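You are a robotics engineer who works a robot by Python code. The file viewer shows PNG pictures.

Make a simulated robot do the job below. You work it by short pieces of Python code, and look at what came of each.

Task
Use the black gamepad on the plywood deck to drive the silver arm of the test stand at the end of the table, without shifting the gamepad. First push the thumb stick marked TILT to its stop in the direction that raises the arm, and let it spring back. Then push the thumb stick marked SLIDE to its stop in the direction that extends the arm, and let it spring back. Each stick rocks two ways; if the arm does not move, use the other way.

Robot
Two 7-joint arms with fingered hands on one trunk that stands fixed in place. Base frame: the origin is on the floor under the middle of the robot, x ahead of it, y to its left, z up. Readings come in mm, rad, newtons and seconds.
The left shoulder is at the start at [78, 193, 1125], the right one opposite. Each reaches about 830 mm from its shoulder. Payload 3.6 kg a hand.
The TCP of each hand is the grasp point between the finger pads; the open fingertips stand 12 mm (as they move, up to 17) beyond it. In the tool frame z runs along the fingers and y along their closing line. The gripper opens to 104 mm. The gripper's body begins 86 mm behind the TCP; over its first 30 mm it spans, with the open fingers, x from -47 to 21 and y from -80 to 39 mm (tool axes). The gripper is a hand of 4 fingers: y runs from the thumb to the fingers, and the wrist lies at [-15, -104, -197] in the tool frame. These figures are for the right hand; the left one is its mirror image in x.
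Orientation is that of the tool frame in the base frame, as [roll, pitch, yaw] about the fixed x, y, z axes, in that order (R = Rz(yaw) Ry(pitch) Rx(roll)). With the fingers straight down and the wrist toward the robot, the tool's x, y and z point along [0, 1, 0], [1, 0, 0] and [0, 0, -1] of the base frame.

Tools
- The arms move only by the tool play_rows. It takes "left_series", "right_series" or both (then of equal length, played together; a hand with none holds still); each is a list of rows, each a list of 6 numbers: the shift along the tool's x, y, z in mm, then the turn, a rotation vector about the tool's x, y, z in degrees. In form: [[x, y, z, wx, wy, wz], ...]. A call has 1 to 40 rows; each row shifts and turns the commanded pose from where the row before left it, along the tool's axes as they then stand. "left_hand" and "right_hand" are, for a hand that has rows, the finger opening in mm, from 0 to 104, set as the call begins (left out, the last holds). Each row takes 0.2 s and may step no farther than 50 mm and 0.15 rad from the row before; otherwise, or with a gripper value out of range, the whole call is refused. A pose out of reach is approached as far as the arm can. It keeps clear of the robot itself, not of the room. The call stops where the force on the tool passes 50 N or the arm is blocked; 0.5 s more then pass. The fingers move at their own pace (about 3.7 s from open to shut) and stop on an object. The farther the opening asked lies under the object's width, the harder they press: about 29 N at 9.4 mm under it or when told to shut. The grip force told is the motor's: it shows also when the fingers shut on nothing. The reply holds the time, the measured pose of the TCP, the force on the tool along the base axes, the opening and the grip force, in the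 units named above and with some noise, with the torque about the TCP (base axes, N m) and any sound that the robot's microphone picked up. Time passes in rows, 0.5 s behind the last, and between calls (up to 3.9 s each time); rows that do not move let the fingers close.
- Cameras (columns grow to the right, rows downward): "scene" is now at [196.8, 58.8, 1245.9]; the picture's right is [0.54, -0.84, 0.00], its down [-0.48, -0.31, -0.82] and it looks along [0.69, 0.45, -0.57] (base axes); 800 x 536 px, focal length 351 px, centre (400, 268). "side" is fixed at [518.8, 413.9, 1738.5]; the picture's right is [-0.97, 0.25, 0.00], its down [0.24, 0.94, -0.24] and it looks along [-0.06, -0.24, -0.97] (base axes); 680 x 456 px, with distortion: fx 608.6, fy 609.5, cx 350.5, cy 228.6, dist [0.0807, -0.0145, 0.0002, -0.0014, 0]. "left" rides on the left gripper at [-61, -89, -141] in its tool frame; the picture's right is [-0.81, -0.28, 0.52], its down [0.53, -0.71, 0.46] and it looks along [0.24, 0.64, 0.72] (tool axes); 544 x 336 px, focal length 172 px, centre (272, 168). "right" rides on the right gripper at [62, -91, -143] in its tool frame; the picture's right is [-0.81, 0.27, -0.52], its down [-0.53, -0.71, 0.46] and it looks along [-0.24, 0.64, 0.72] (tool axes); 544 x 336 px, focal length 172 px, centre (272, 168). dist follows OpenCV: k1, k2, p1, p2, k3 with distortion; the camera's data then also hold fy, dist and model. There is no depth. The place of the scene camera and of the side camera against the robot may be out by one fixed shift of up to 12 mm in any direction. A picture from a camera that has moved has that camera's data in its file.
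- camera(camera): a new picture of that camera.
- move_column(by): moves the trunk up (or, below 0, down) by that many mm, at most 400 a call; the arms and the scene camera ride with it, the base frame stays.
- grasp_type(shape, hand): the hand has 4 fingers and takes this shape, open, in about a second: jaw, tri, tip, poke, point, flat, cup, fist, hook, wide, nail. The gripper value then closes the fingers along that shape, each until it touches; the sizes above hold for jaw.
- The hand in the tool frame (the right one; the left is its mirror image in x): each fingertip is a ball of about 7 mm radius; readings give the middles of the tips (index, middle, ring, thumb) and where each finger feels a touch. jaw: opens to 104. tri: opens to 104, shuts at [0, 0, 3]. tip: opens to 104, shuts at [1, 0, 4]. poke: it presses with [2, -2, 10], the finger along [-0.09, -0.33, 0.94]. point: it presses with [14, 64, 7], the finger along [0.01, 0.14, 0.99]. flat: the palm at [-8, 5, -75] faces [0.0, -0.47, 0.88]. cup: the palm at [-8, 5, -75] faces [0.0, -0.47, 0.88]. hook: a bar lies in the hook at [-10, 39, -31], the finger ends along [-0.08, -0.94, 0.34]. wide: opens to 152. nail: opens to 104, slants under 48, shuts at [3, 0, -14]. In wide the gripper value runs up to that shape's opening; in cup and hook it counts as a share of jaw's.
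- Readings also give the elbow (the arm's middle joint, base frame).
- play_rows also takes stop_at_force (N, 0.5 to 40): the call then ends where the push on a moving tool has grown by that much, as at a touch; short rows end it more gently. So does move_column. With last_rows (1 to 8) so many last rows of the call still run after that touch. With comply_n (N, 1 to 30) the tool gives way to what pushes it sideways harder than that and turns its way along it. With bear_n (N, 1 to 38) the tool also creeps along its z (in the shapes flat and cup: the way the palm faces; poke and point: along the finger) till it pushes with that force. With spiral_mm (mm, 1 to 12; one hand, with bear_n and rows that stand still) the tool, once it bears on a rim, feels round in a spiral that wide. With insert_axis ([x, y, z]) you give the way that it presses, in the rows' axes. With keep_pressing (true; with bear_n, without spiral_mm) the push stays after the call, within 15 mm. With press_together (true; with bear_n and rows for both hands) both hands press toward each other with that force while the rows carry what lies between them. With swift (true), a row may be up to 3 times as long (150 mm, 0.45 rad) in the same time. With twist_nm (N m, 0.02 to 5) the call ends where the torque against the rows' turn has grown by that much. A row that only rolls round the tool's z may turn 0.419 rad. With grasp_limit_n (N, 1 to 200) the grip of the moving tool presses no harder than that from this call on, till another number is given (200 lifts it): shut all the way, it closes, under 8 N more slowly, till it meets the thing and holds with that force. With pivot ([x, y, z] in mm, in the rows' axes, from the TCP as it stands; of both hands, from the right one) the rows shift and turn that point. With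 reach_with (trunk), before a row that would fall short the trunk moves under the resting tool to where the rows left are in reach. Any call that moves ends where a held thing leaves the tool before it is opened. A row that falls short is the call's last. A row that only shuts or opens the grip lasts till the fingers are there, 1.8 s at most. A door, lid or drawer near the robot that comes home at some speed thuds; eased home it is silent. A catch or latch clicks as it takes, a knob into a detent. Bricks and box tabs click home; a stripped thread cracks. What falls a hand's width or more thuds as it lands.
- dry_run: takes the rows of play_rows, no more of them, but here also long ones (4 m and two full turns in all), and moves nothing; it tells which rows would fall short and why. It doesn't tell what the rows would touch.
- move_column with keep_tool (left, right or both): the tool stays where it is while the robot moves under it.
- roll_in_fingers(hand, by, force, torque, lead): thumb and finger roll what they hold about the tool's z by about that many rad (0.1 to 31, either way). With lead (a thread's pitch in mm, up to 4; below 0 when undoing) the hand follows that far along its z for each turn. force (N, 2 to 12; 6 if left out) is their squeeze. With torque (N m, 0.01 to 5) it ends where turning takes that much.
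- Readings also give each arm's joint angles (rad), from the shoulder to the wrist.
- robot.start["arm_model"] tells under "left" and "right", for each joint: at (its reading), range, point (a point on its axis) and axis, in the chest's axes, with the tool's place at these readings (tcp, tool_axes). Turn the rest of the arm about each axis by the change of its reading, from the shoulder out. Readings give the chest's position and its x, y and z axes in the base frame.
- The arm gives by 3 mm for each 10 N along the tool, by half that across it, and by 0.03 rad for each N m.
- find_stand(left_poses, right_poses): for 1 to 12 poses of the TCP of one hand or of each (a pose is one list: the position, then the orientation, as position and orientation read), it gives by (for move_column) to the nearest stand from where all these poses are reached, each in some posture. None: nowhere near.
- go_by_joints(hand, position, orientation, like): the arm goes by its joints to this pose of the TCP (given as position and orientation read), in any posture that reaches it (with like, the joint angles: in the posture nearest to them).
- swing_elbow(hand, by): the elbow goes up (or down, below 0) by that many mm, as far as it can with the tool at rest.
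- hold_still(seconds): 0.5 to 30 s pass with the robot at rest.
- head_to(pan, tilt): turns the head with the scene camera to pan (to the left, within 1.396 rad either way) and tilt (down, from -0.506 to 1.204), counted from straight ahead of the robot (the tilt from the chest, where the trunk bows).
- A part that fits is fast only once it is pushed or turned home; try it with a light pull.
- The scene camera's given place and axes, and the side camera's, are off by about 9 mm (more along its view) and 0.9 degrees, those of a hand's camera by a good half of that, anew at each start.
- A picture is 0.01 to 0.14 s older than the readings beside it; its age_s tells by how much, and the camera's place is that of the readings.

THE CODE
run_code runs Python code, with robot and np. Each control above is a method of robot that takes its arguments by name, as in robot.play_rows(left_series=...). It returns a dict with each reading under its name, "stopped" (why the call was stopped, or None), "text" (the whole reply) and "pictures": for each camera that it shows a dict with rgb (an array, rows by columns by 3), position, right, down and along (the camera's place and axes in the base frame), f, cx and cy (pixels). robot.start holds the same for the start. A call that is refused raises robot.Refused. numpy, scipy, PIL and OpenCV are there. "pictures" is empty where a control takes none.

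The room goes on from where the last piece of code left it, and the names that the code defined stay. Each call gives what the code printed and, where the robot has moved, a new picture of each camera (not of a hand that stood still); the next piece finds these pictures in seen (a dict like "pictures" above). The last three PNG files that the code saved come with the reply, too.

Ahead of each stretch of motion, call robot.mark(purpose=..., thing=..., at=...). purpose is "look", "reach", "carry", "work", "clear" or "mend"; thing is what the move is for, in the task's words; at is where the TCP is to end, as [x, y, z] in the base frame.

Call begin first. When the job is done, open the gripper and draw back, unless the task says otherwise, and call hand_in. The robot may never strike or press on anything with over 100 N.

Request:
begin()

```text
The code runs in /workdir/runs/start0.
time_s: 0.0
left_position: [274.1, 390.4, 1185.5]
left_orientation: [-3.14, -0.001, 1.57]
left_force: [0.1, -0.2, -1.0]
left_moment: [-0.02, 0.0, 0.02]
left_gripper_width: 103.7
left_grasp_force: 0.1
left_shape: jaw
left_fingertips: [[-6.0, 58.1, 3.1], [11.8, 58.9, 4.6], [27.7, 59.8, 0.3], [0.4, -59.1, 2.1]]
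left_joint angles: [-0.538, 1.456, 2.257, 2.112, 1.88, -2.011, 0.501]
left_elbow: [57.8, 505.2, 1133.4]
right_position: [548.3, 75.9, 1112.2]
right_orientation: [-3.141, -0.001, 1.572]
right_force: [-0.3, 0.0, -0.3]
right_moment: [0.01, 0.01, -0.01]
right_gripper_width: 103.7
right_grasp_force: 0.0
right_shape: jaw
right_fingertips: [[6.0, 57.3, 3.6], [-10.5, 59.2, 4.6], [-27.8, 58.6, -0.6], [0.2, -59.7, 1.8]]
right_joint angles: [2.529, 0.155, -1.506, 1.492, -1.801, 1.58, -1.813]
right_elbow: [363.4, -211.0, 1253.9]
trunk travel left (down, up): [-358.0, 178.0]
chest position: [60.1, -0.2, 1137.0]
chest axes: [[0.856, 0.0, -0.517], [0.0, 1.0, 0.0], [0.517, 0.0, 0.856]]
head pan, tilt: [0.574, 0.607]
at 0 s; pictures: scene, right, left, side
```

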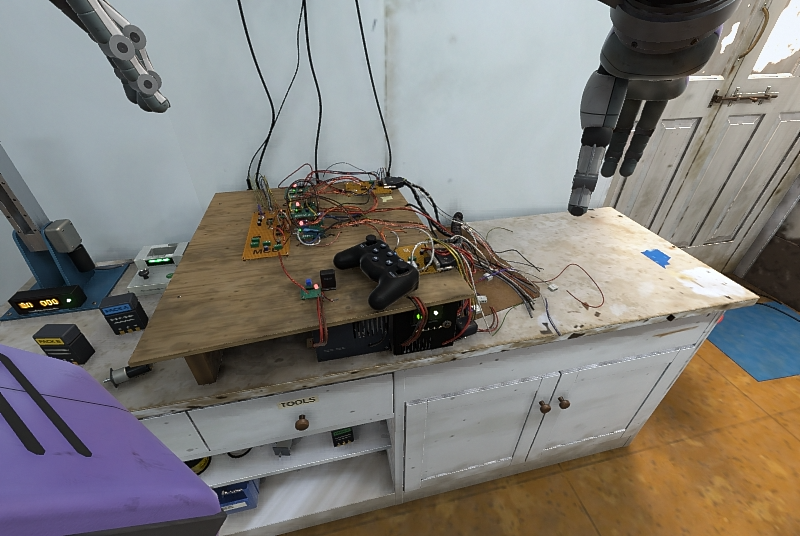

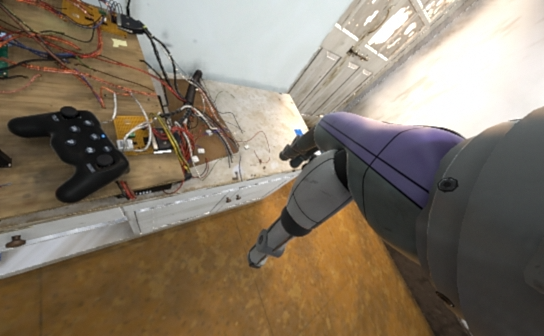

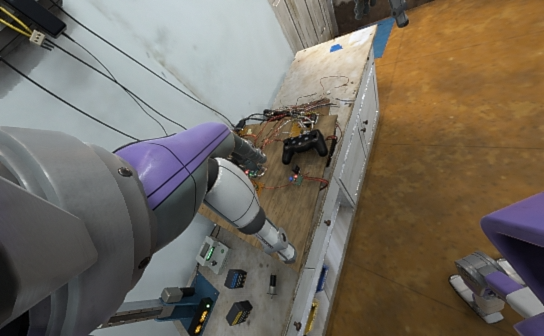

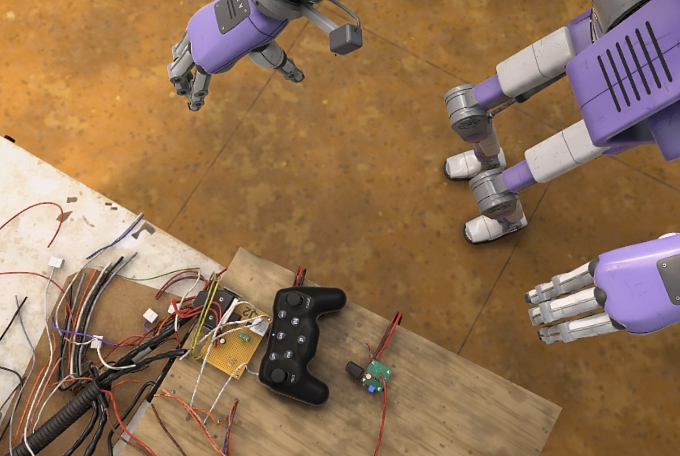

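```python
from PIL import Image
import cv2
P=robot.start['pictures']
for k,v in P.items():
    print(k,{a:(b if a!='rgb' else b.shape) for a,b in v.items()})
def crop(p,box,s,name):
    im=Image.fromarray(p['rgb'] if isinstance(p,dict) else p).crop(box)
    im=im.resize((im.width*s,im.height*s),Image.BICUBIC); im.save(name)
crop(P['side'],(240,270,370,420),7,'a.png')
crop(P['scene'],(320,220,440,320),8,'b.png')
crop(P['scene'],(0,120,200,400),4,'c.png')
print(robot.start['arm_model'])
print([k for k in robot.start])
```

```text
scene {'position': array([ 196.8,   58.8, 1245.9]), 'right': array([ 0.5424, -0.8401,  0.    ]), 'down': array([-0.4793, -0.3095, -0.8213]), 'along': array([ 0.6899,  0.4455, -0.5705]), 'f': 351.2, 'cx': 400.0, 'cy': 268.0, 'age_s': 0.04, 'rgb': (536, 800, 3)}
right {'position': array([ 456.8,  136. , 1253.9]), 'right': array([ 0.2747, -0.8103,  0.5177]), 'down': array([-0.7136, -0.5326, -0.455 ]), 'along': array([ 0.6445, -0.2445, -0.7245]), 'f': 172.5, 'cx': 272.0, 'cy': 168.0, 'age_s': 0.031, 'rgb': (336, 544, 3)}
left {'position': array([ 184.6,  329.3, 1326.1]), 'right': array([-0.276 , -0.8093, -0.5185]), 'down': array([-0.7132,  0.5342, -0.4538]), 'along': array([ 0.6443,  0.2445, -0.7247]), 'f': 172.5, 'cx': 272.0, 'cy': 168.0, 'age_s': 0.024, 'rgb': (336, 544, 3)}
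side {'position': array([ 518.8,  413.9, 1738.5]), 'right': array([-0.9691,  0.2468,  0.    ]), 'down': array([ 0.2393,  0.9397, -0.2442]), 'along': array([-0.0603, -0.2366, -0.9697]), 'f': 608.6, 'cx': 350.5, 'cy': 228.6, 'fy': 609.5, 'dist': array([ 0.0807, -0.0145,  0.0002, -0.0014,  0.    ]), 'model': 'radial', 'age_s': 0.024, 'rgb': (456, 680, 3)}
{'left': {'at': [-0.53686, 1.45595, 2.25619, 2.11237, 1.87989, -2.0101, 0.50091], 'range': [[-1.15192, 2.96706], [-0.40143, 2.56563], [-2.56563, 2.56563], [0.03491, 2.51327], [-2.86234, 2.86234], [-2.00713, 2.00713], [-3.00197, 3.00197]], 'point': [[20.0, 124.6, 0.0], [20.0, 192.6, 0.0], [14.5, 285.6, -9.2], [-2.7, 505.1, -2.0], [-15.5, 491.1, 92.8], [-34.9, 405.7, 267.9], [16.2, 405.8, 247.4]], 'axis': [[0.0, -1.0, 0.0], [0.8593, 0.0, -0.5114], [0.0586, -0.9934, 0.0985], [0.9869, 0.0725, 0.1444], [0.0988, 0.4361, -0.8945], [-0.1784, -0.8765, -0.447], [-0.9281, -0.001, 0.3724]], 'slides': [False, False, False, False, False, False, False], 'tcp': [156.5, 391.0, 153.1], 'tool_axes': [[-0.0004, 1.0, 0.0016], [0.8559, -0.0005, 0.5171], [0.5171, 0.0016, -0.8559]]}, 'right': {'at': [2.52828, 0.15603, -1.50622, 1.49173, -1.80135, 1.57987, -1.8141], 'range': [[-1.15192, 2.96706], [-0.40143, 2.56563], [-2.56563, 2.56563], [0.03491, 2.51327], [-2.86234, 2.86234], [-2.00713, 2.00713], [-3.00197, 3.00197]], 'point': [[20.0, -124.6, 0.0], [20.0, -192.6, 0.0], [73.2, -207.2, 75.6], [198.5, -212.3, 256.8], [222.4, -129.7, 300.9], [238.3, 60.4, 345.4], [289.4, 60.4, 324.9]], 'axis': [[0.0, -1.0, 0.0], [0.8178, 0.0, -0.5756], [0.5686, -0.1553, 0.8078], [-0.8218, -0.0637, 0.5662], [0.0813, 0.9704, 0.2272], [-0.3612, 0.2411, -0.9008], [0.9282, -0.0001, -0.3722]], 'slides': [False, False, False, False, False, False, False], 'tcp': [429.7, 75.4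, 230.6], 'tool_axes': [[0.0002, 1.0, 0.0002], [0.8558, -0.0003, 0.5173], [0.5173, 0.0001, -0.8558]]}}
['stopped', 'text', 'time_s', 'left_position', 'left_orientation', 'left_force', 'left_moment', 'left_gripper_width', 'left_grasp_force', 'left_shape', 'left_fingertips', 'left_joint angles', 'left_elbow', 'right_position', 'right_orientation', 'right_force', 'right_moment', 'right_gripper_width', 'right_grasp_force', 'right_shape', 'right_fingertips', 'right_joint angles', 'right_elbow', 'trunk travel left (down, up)', 'chest position', 'chest axes', 'head pan, tilt', 'pictures', 'arm_model']
at 0 s; pictures: a.png, b.png, c.png
```

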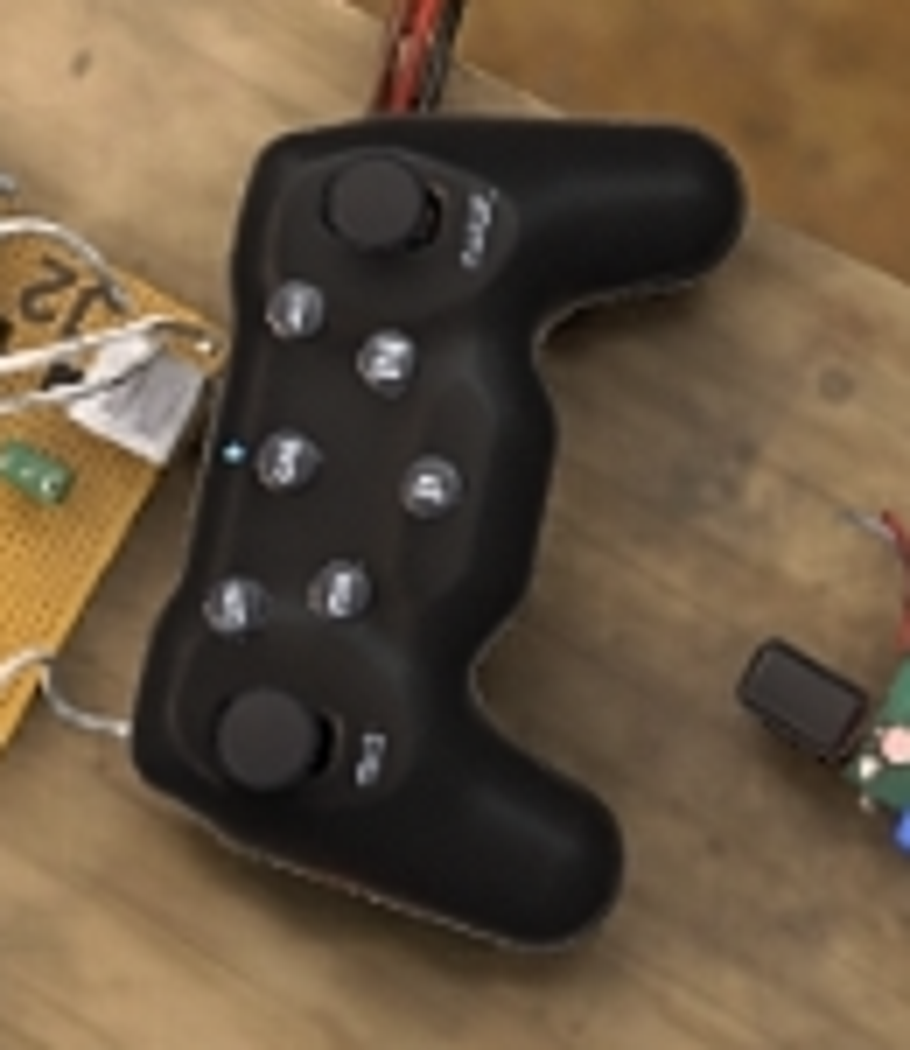

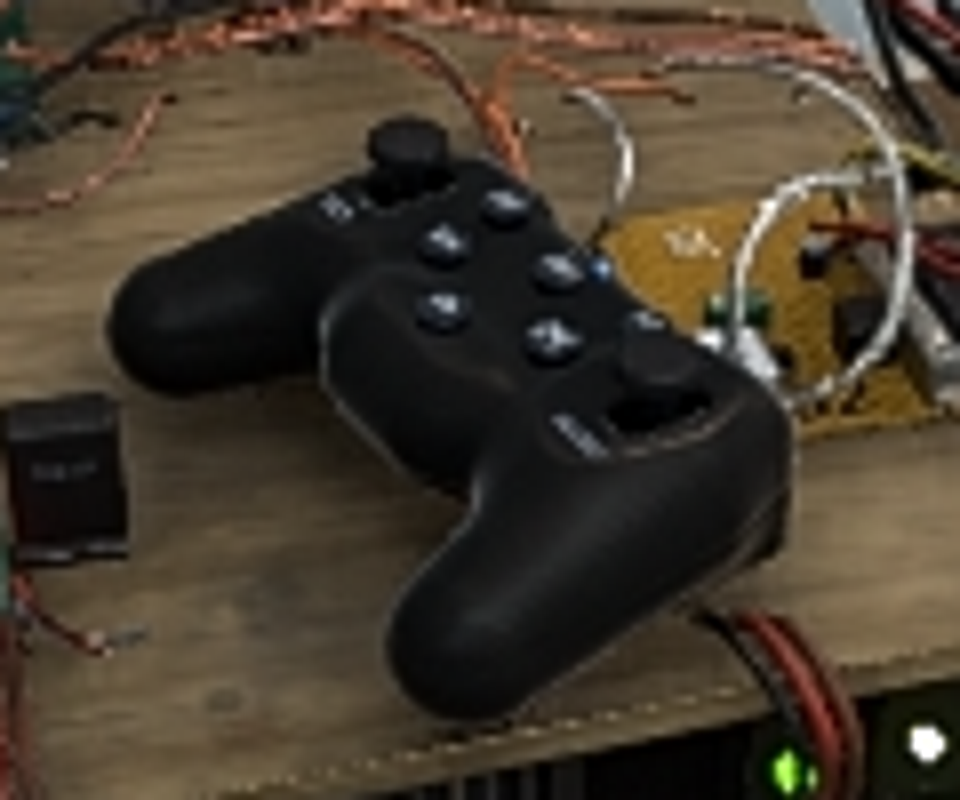

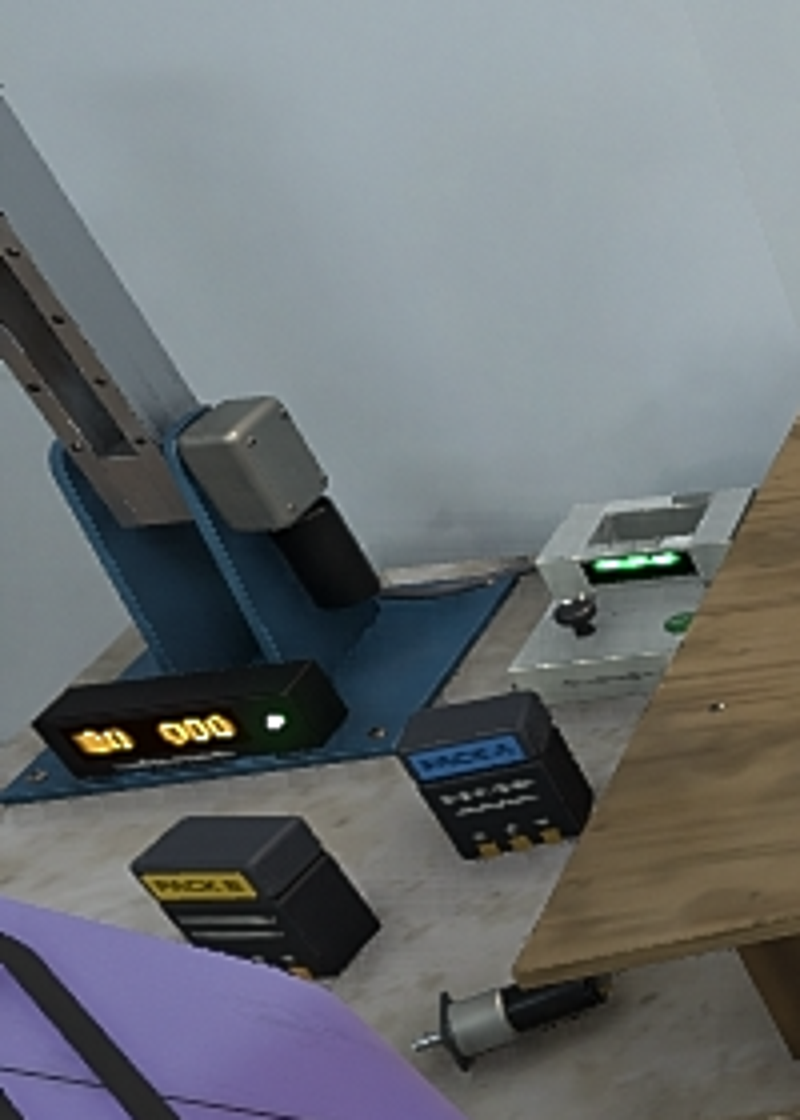

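```python
def avg(cam,n=8):
    fr=[robot.camera(camera=cam)['pictures'][cam] for _ in range(n)]
    p=dict(fr[-1]); p['avg']=np.mean([f['rgb'].astype(float) for f in fr],0); p['rgb']=p['avg'].round().astype(np.uint8); return p
A={c:avg(c,8) for c in ['scene','side','right','left']}
def ray(p,u,v):
    if 'dist' in p:
        K=np.array([[p['f'],0,p['cx']],[0,p['fy'],p['cy']],[0,0,1]])
        x,y=cv2.undistortPoints(np.array([[[u,v]]],float),K,np.array(p['dist']))[0,0]
    else: x,y=(u-p['cx'])/p['f'],(v-p['cy'])/p['f']
    d=p['along']+x*p['right']+y*p['down']; return np.array(p['position'],float),d/np.linalg.norm(d)
def proj(p,X):
    d=np.array(X,float)-p['position']; c=np.array([d@p['right'],d@p['down'],d@p['along']])
    if 'dist' in p:
        K=np.array([[p['f'],0,p['cx']],[0,p['fy'],p['cy']],[0,0,1]])
        return cv2.projectPoints(c[None],np.zeros(3),np.zeros(3),K,np.array(p['dist']))[0][0,0]
    return np.array([p['cx']+p['f']*c[0]/c[2],p['cy']+p['f']*c[1]/c[2]])
def tri(rs):
    M=np.zeros((3,3));b=np.zeros(3)
    for o,d in rs:
        Q=np.eye(3)-np.outer(d,d);M+=Q;b+=Q@o
    X=np.linalg.solve(M,b)
    return X,[round(np.linalg.norm(np.cross(X-o,d)),1) for o,d in rs]
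def gcrop(p,box,s,name,g=0.55,rot=0):
    a=p['avg'] if 'avg' in p else p['rgb'].astype(float)
    a=a[box[1]:box[3],box[0]:box[2]]
    a=cv2.resize((255*(a/255)**g).astype(np.float32),None,fx=s,fy=s,interpolation=cv2.INTER_CUBIC)
    im=Image.fromarray(a.clip(0,255).astype(np.uint8))
    if rot: im=im.rotate(rot,expand=True,resample=Image.BICUBIC)
    im.save(name)
gcrop(A['side'],(245,275,355,415),8,'a.png')
gcrop(A['scene'],(325,225,425,315),10,'b.png')
gcrop(A['right'],(0,95,140,210),7,'c.png')
```

```text
at 0 s; pictures: a.png, b.png, c.png
```

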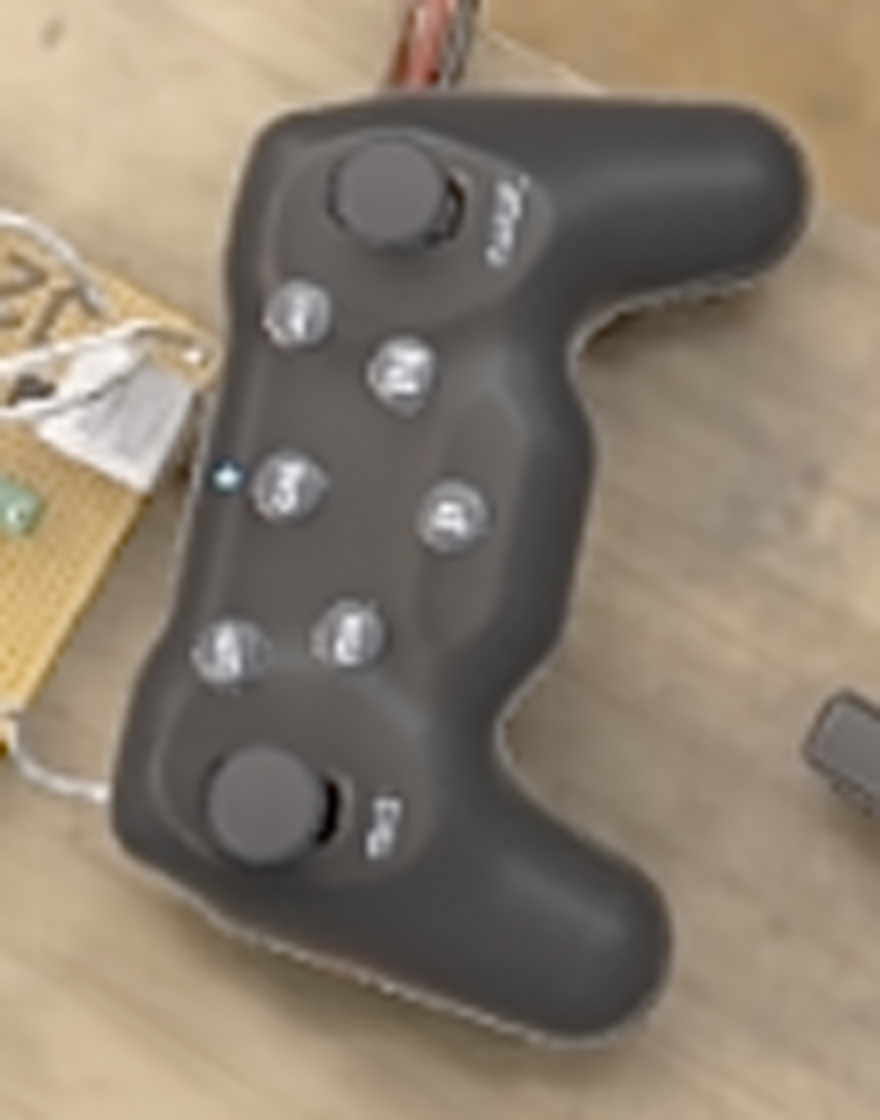

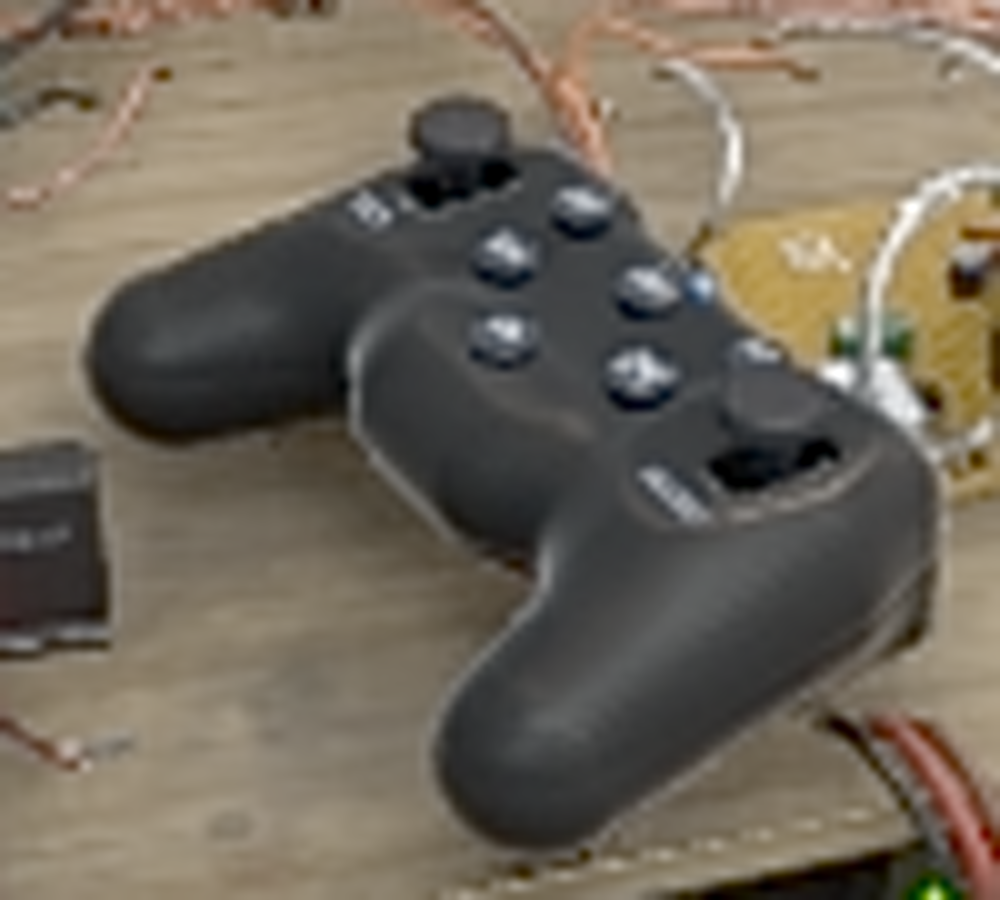

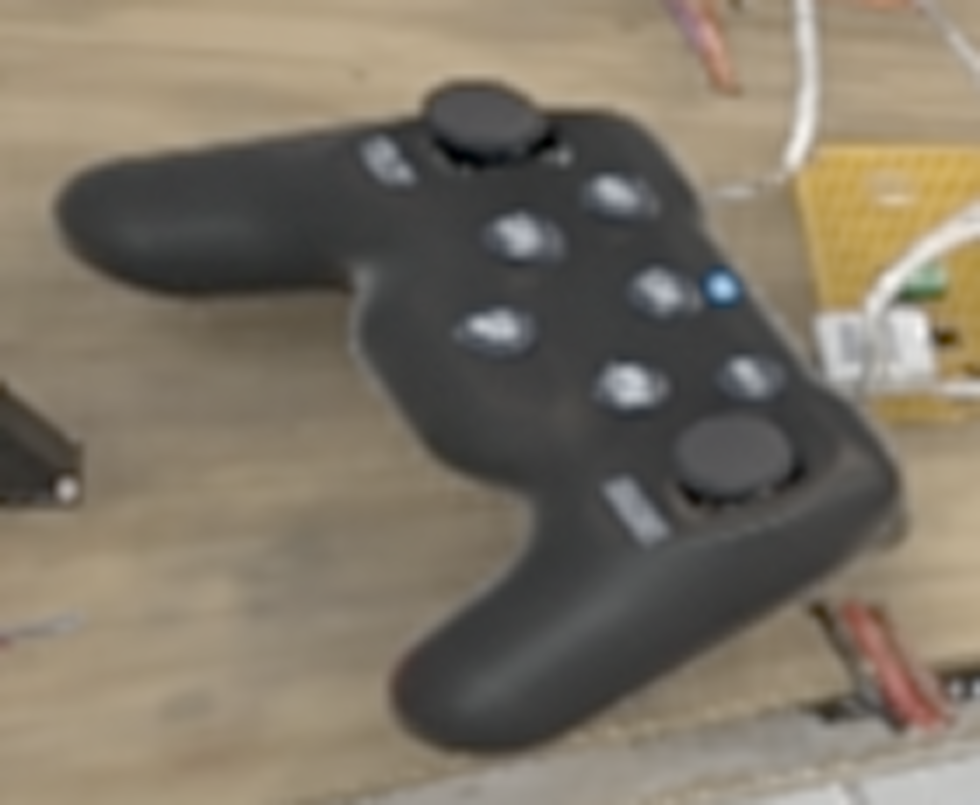

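```python
def px(box,s,x,y): return (box[0]+x/s,box[1]+y/s)
bs={'side':((245,275),8),'scene':((325,225),10),'right':((0,95),7)}
F={'tilt':{'side':(265,805),'scene':(461,127),'right':(484,118)},
'slide':{'side':(391,191),'scene':(771,401),'right':(736,452)},
'led':{'side':(227,477),'scene':(700,286),'right':(721,287)},
'b1':{'side':(230,652),'scene':(582,205),'right':(617,193)},
'b2':{'side':(349,634),'scene':(505,255),'right':(521,235)},
'b3':{'side':(288,486),'scene':(648,285),'right':(661,291)},
'b4':{'side':(452,517),'scene':(504,334),'right':(495,326)},
'b5':{'side':(402,373),'scene':(642,370),'right':(631,384)},
'b6':{'side':(297,314),'scene':(757,355),'right':(750,375)},
'lT':{'side':(382,828),'scene':(371,208),'right':(387,163)},
'lS':{'side':(506,222),'scene':(675,494),'right':(637,511)},
}
X={}
for k,f in F.items():
    rs={c:ray(A[c],*px(*bs[c],*f[c])) for c in f}
    X[k],e=tri(list(rs.values()))
    print(k,X[k].round(1),e,'| ss',tri([rs['side'],rs['scene']])[0].round(1),'sr',tri([rs['side'],rs['right']])[0].round(1),'cr',tri([rs['scene'],rs['right']])[0].round(1))
gcrop(A['left'],(270,115,340,185),12,'a.png')
gcrop(A['left'],(90,220,290,336),5,'b.png',g=0.8)
gcrop(A['scene'],(0,270,100,330),10,'c.png',g=1)
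```

```text
tilt [605.9 379.1 941.6] [np.float64(3.5), np.float64(6.7), np.float64(8.7)] | ss [605.2 382.  948.1] sr [608.7 381.1 925.2] cr [596.6 367.1 953.4]
slide [564.9 290.  943.7] [np.float64(3.4), np.float64(5.2), np.float64(7.4)] | ss [564.6 293.4 948. ] sr [567.1 290.  927.7] cr [559.3 283.3 952.4]
led [601.8 327.1 931.2] [np.float64(3.1), np.float64(5.6), np.float64(7.7)] | ss [601.1 330.3 936.3] sr [604.6 327.7 915.9] cr [594.3 318.8 941.2]
b1 [607.4 354.7 934.8] [np.float64(3.2), np.float64(5.7), np.float64(7.6)] | ss [606.2 357.6 940.3] sr [610.  355.6 920.7] cr [600.9 346.5 943.5]
b2 [588.2 356.9 934.3] [np.float64(3.0), np.float64(5.5), np.float64(7.3)] | ss [587.2 359.6 939.7] sr [590.3 357.9 920.5] cr [582.5 349.1 942.6]
b3 [592.3 331.3 935. ] [np.float64(3.2), np.float64(5.6), np.float64(7.6)] | ss [591.7 334.4 940.1] sr [594.8 332.1 919.7] cr [585.4 323.  944.7]
b4 [568.  342.8 934.9] [np.float64(3.2), np.float64(5.3), np.float64(7.2)] | ss [567.3 345.6 940. ] sr [569.7 343.9 920.4] cr [562.8 335.1 943.3]
b5 [570.5 318.  935.5] [np.float64(3.6), np.float64(5.3), np.float64(7.5)] | ss [570.1 321.2 940.4] sr [572.5 318.8 919.5] cr [564.4 310.  945.1]
b6 [584.6 304.9 935.7] [np.float64(3.0), np.float64(5.3), np.float64(7.3)] | ss [584.1 308.1 940.2] sr [587.  305.  920.5] cr [578.1 297.8 944.8]
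lT [590.1 386.9 931.3] [np.float64(3.5), np.float64(6.4), np.float64(8.4)] | ss [589.2 389.7 937.7] sr [592.3 389.  915.3] cr [582.8 376.2 941.8]
lS [548.6 297.5 933.1] [np.float64(3.9), np.float64(5.1), np.float64(7.5)] | ss [548.5 300.9 937.5] sr [550.1 298.3 915.6] cr [543.1 290.  942.8]
at 0 s; pictures: a.png, b.png, c.png
```

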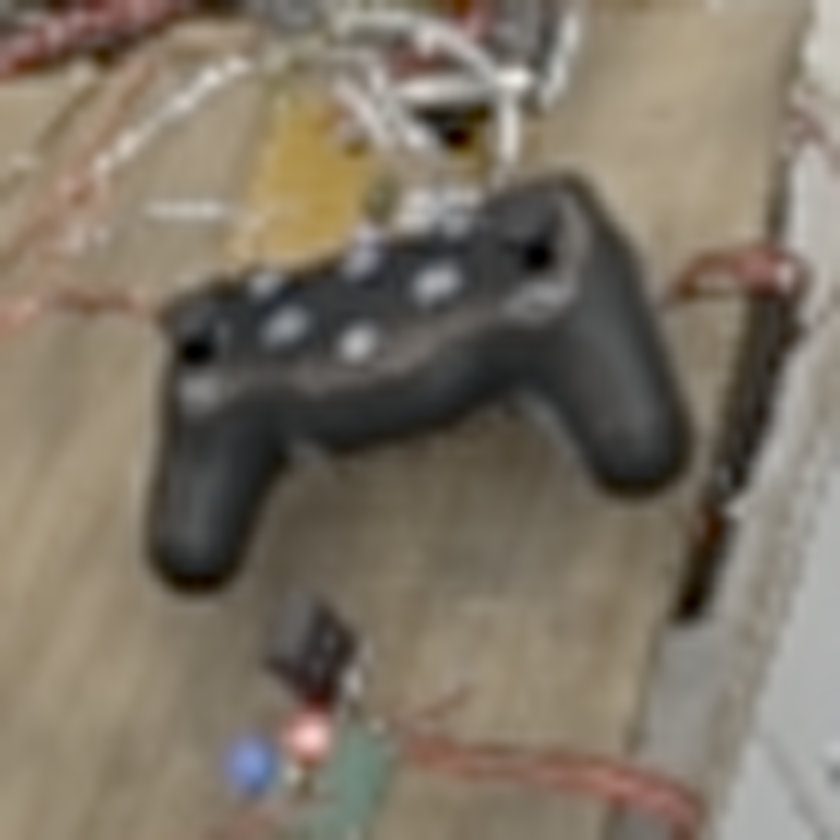

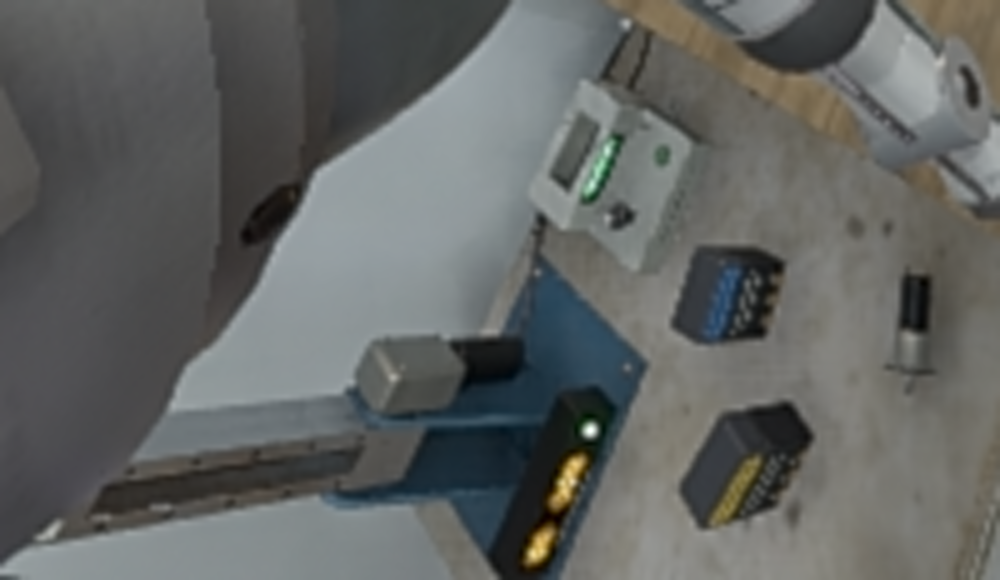

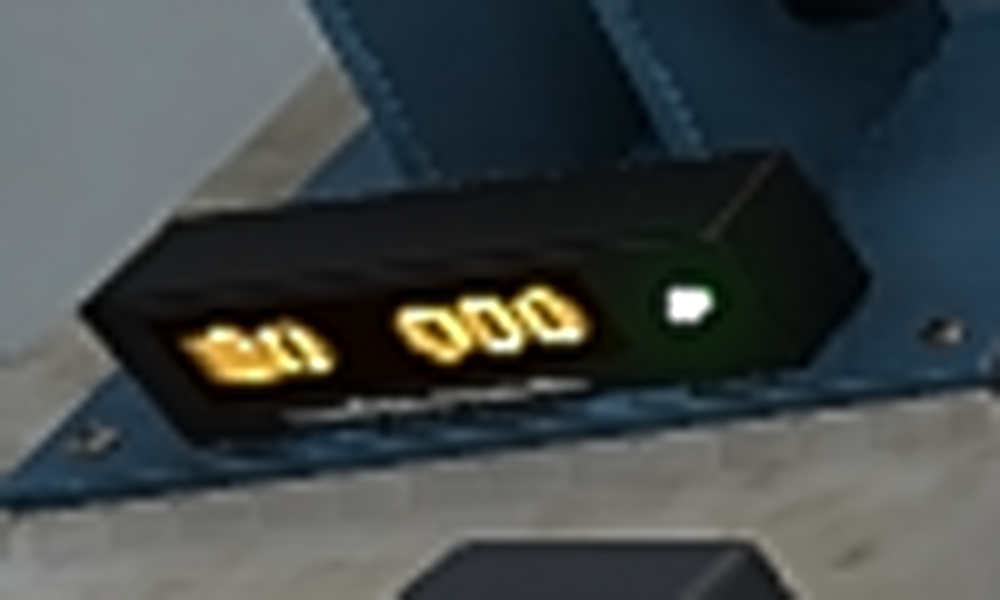

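```python
robot.mark(purpose="look",thing="silver arm of the test stand",at=[274,390,1185])
r=robot.head_to(pan=1.05,tilt=0.30)
print(r['text'])
B={'scene':avg('scene',8)}
print({a:b for a,b in B['scene'].items() if a not in('rgb','avg')})
```

```text
time_s: 1.3
left_position: [274.1, 390.4, 1185.5]
left_orientation: [-3.14, -0.001, 1.57]
left_force: [0.0, 0.0, 0.3]
left_moment: [0.02, -0.02, -0.01]
left_gripper_width: 103.7
left_grasp_force: 0.1
left_shape: jaw
left_fingertips: [[-6.0, 58.1, 3.1], [11.8, 58.9, 4.6], [27.7, 59.8, 0.3], [0.4, -59.1, 2.1]]
left_joint angles: [-0.538, 1.456, 2.257, 2.112, 1.88, -2.011, 0.501]
left_elbow: [57.8, 505.2, 1133.4]
right_position: [548.3, 75.8, 1112.2]
right_orientation: [-3.141, -0.001, 1.572]
right_force: [0.4, 0.6, -0.3]
right_moment: [-0.02, -0.02, 0.01]
right_gripper_width: 103.7
right_grasp_force: 0.0
right_shape: jaw
right_fingertips: [[6.0, 57.3, 3.6], [-10.5, 59.2, 4.6], [-27.8, 58.6, -0.6], [0.2, -59.7, 1.8]]
right_joint angles: [2.529, 0.155, -1.506, 1.492, -1.801, 1.58, -1.813]
right_elbow: [363.4, -211.0, 1253.9]
trunk travel left (down, up): [-358.0, 178.0]
chest position: [60.1, -0.2, 1137.0]
chest axes: [[0.856, 0.0, -0.517], [0.0, 1.0, 0.0], [0.517, 0.0, 0.856]]
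head pan, tilt: [1.049, 0.3]
{'position': array([ 163.9,  101.4, 1280.8]), 'right': array([ 0.8669, -0.4984,  0.    ]), 'down': array([-0.1473, -0.2562, -0.9553]), 'along': array([ 0.4761,  0.8282, -0.2955]), 'f': 351.2, 'cx': 400.0, 'cy': 268.0, 'age_s': 0.022}
at 1 s; pictures: scene, side
```

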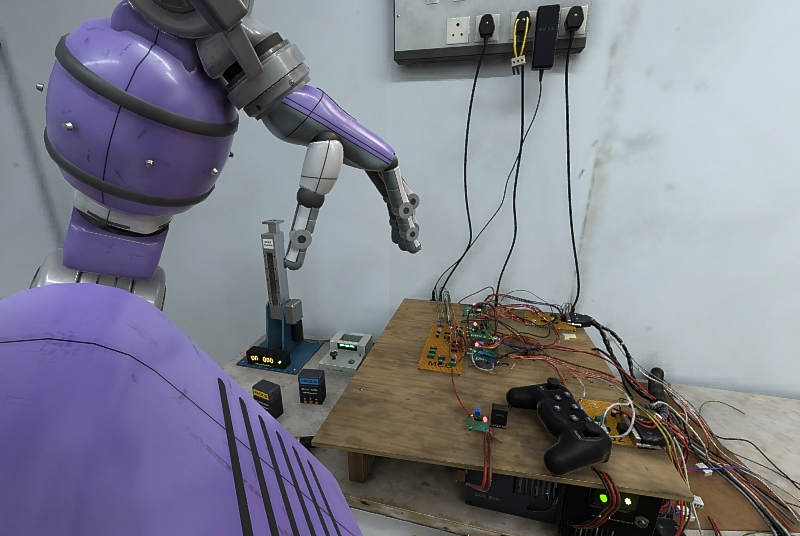

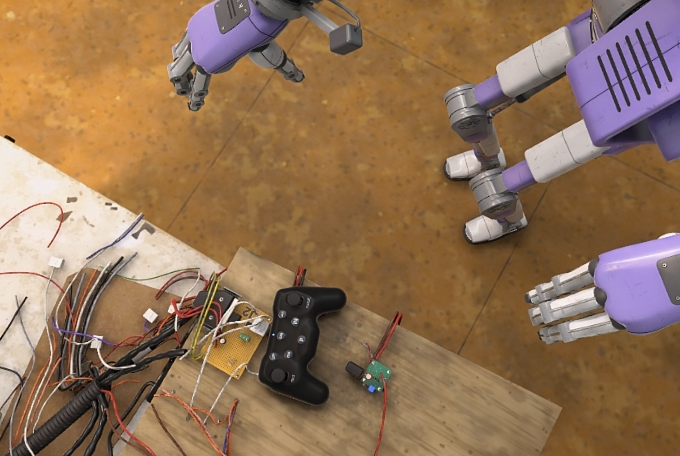

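```python
gcrop(B['scene'],(220,205,340,385),6,'a.png',g=0.9)
gcrop(B['scene'],(500,370,620,480),9,'b.png')
gcrop(B['scene'],(270,150,440,280),6,'c.png',g=0.8)
```

```text
at 1 s; pictures: a.png, b.png, c.png
```

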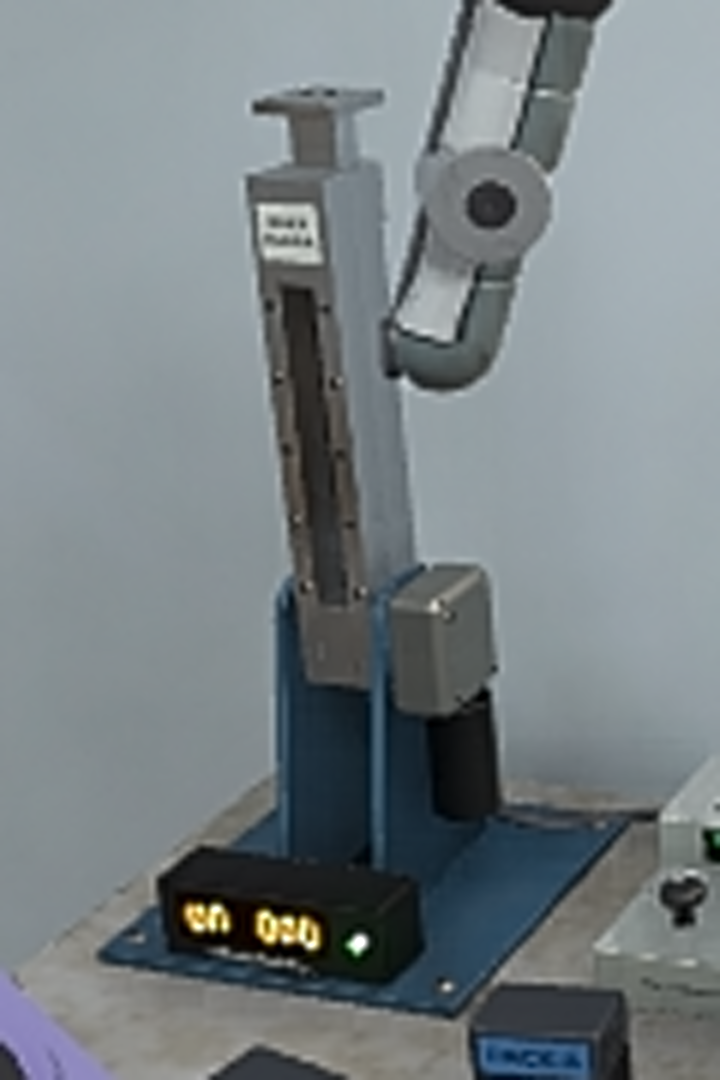

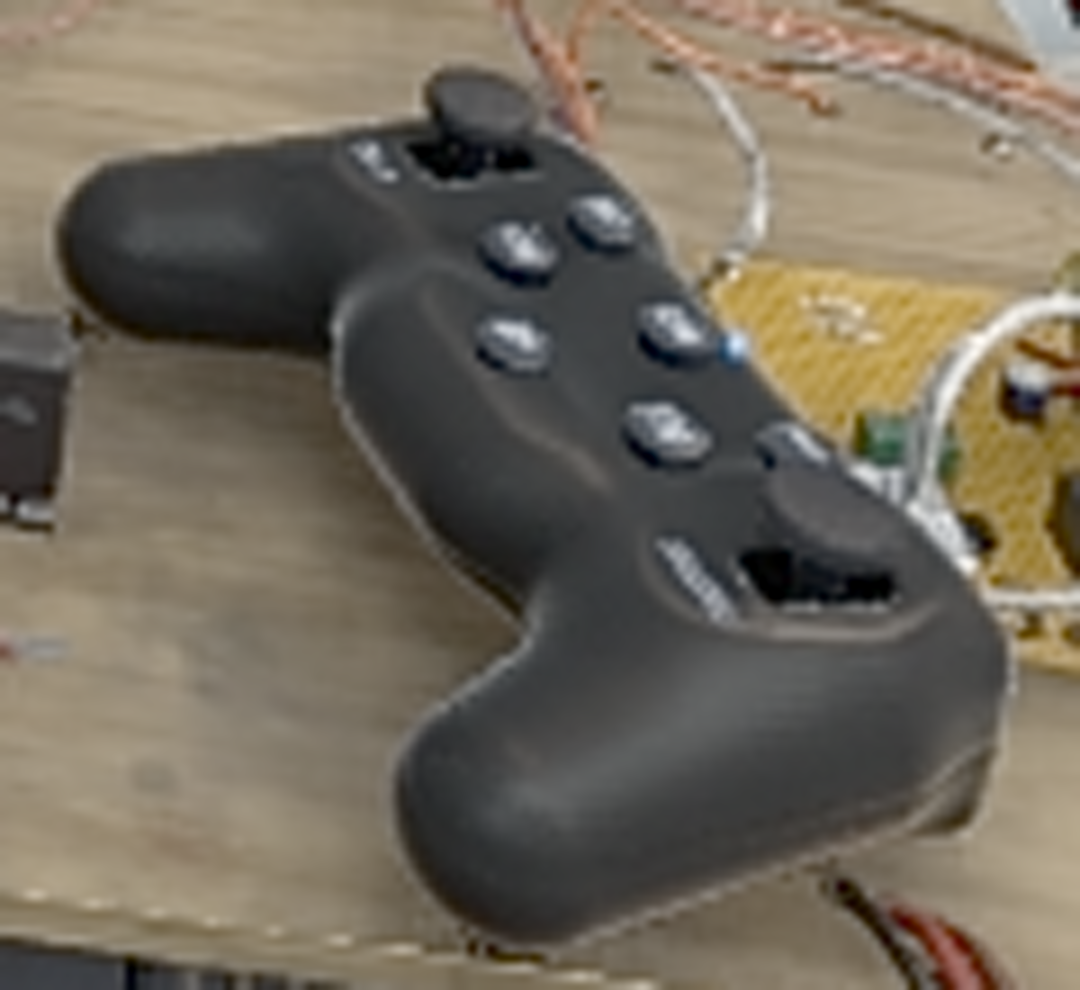

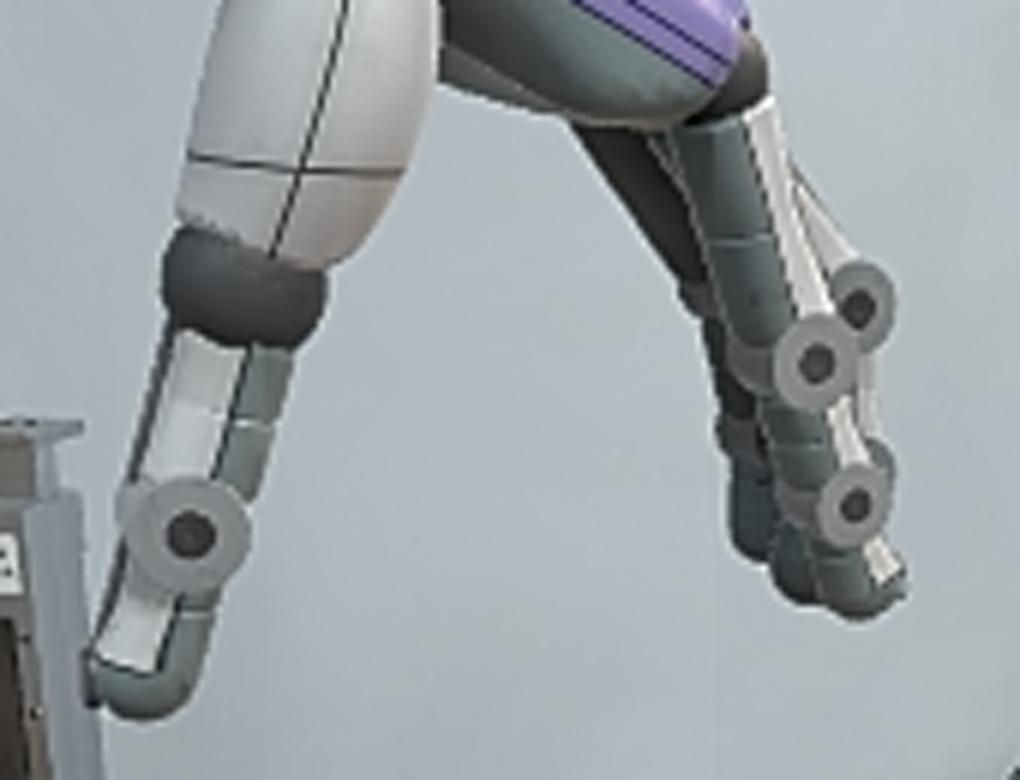

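```python
from scipy.spatial.transform import Rotation as Rot
from PIL import ImageDraw
def pose(r,h): return np.array(r[h+'_position'],float),Rot.from_euler('xyz',r[h+'_orientation']).as_matrix()
def tips(r,h):
    p,R=pose(r,h); return np.array([p+R@np.array(t) for t in r[h+'_fingertips']])
T0={h:tips(robot.start,h) for h in('left','right')}
def ov(p,box,s,pts,g=0.7,rad=7):
    a=p['avg'] if 'avg' in p else p['rgb'].astype(float)
    a=a[box[1]:box[3],box[0]:box[2]]
    a=cv2.resize((255*(a/255)**g).astype(np.float32),None,fx=s,fy=s,interpolation=cv2.INTER_CUBIC)
    im=Image.fromarray(a.clip(0,255).astype(np.uint8)); d=ImageDraw.Draw(im)
    for Xp in pts:
        v=Xp-p['position']; v/=np.linalg.norm(v); e1=np.cross(v,[0.3,0.2,1]); e1/=np.linalg.norm(e1); e2=np.cross(v,e1)
        c=[tuple((proj(p,Xp+rad*(np.cos(t)*e1+np.sin(t)*e2))-box[:2])*s) for t in np.linspace(0,2*np.pi,30)]
        d.line(c,fill=(255,0,0)); u=(proj(p,Xp)-box[:2])*s; d.ellipse([u[0]-2,u[1]-2,u[0]+2,u[1]+2],fill=(255,0,0))
    return im
def hcat(ims,name):
    W=sum(i.width for i in ims);H=max(i.height for i in ims);o=Image.new('RGB',(W,H));x=0
    for i in ims:o.paste(i,(x,0));x+=i.width
    o.save(name)
allT=np.vstack([T0['left'],T0['right']])
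hcat([ov(A['side'],(160,40,320,130),6,allT),ov(A['side'],(510,270,590,360),6,allT)],'a.png')
hcat([ov(A['scene'],(555,140,655,230),7,allT),ov(A['scene'],(110,60,190,130),7,allT)],'b.png')
hcat([ov(A['right'],(235,130,325,280),6,T0['right']),ov(A['left'],(225,130,315,280),6,T0['left']),ov(A['left'],(380,0,430,50),6,T0['right'])],'c.png')
print([ ((proj(B['scene'],t)-(270,150))*6).round() for t in T0['left']])
```

```text
[array([810., 688.]), array([761., 670.]), array([721., 624.]), array([ 61., 789.])]
at 1 s; pictures: a.png, b.png, c.png
```

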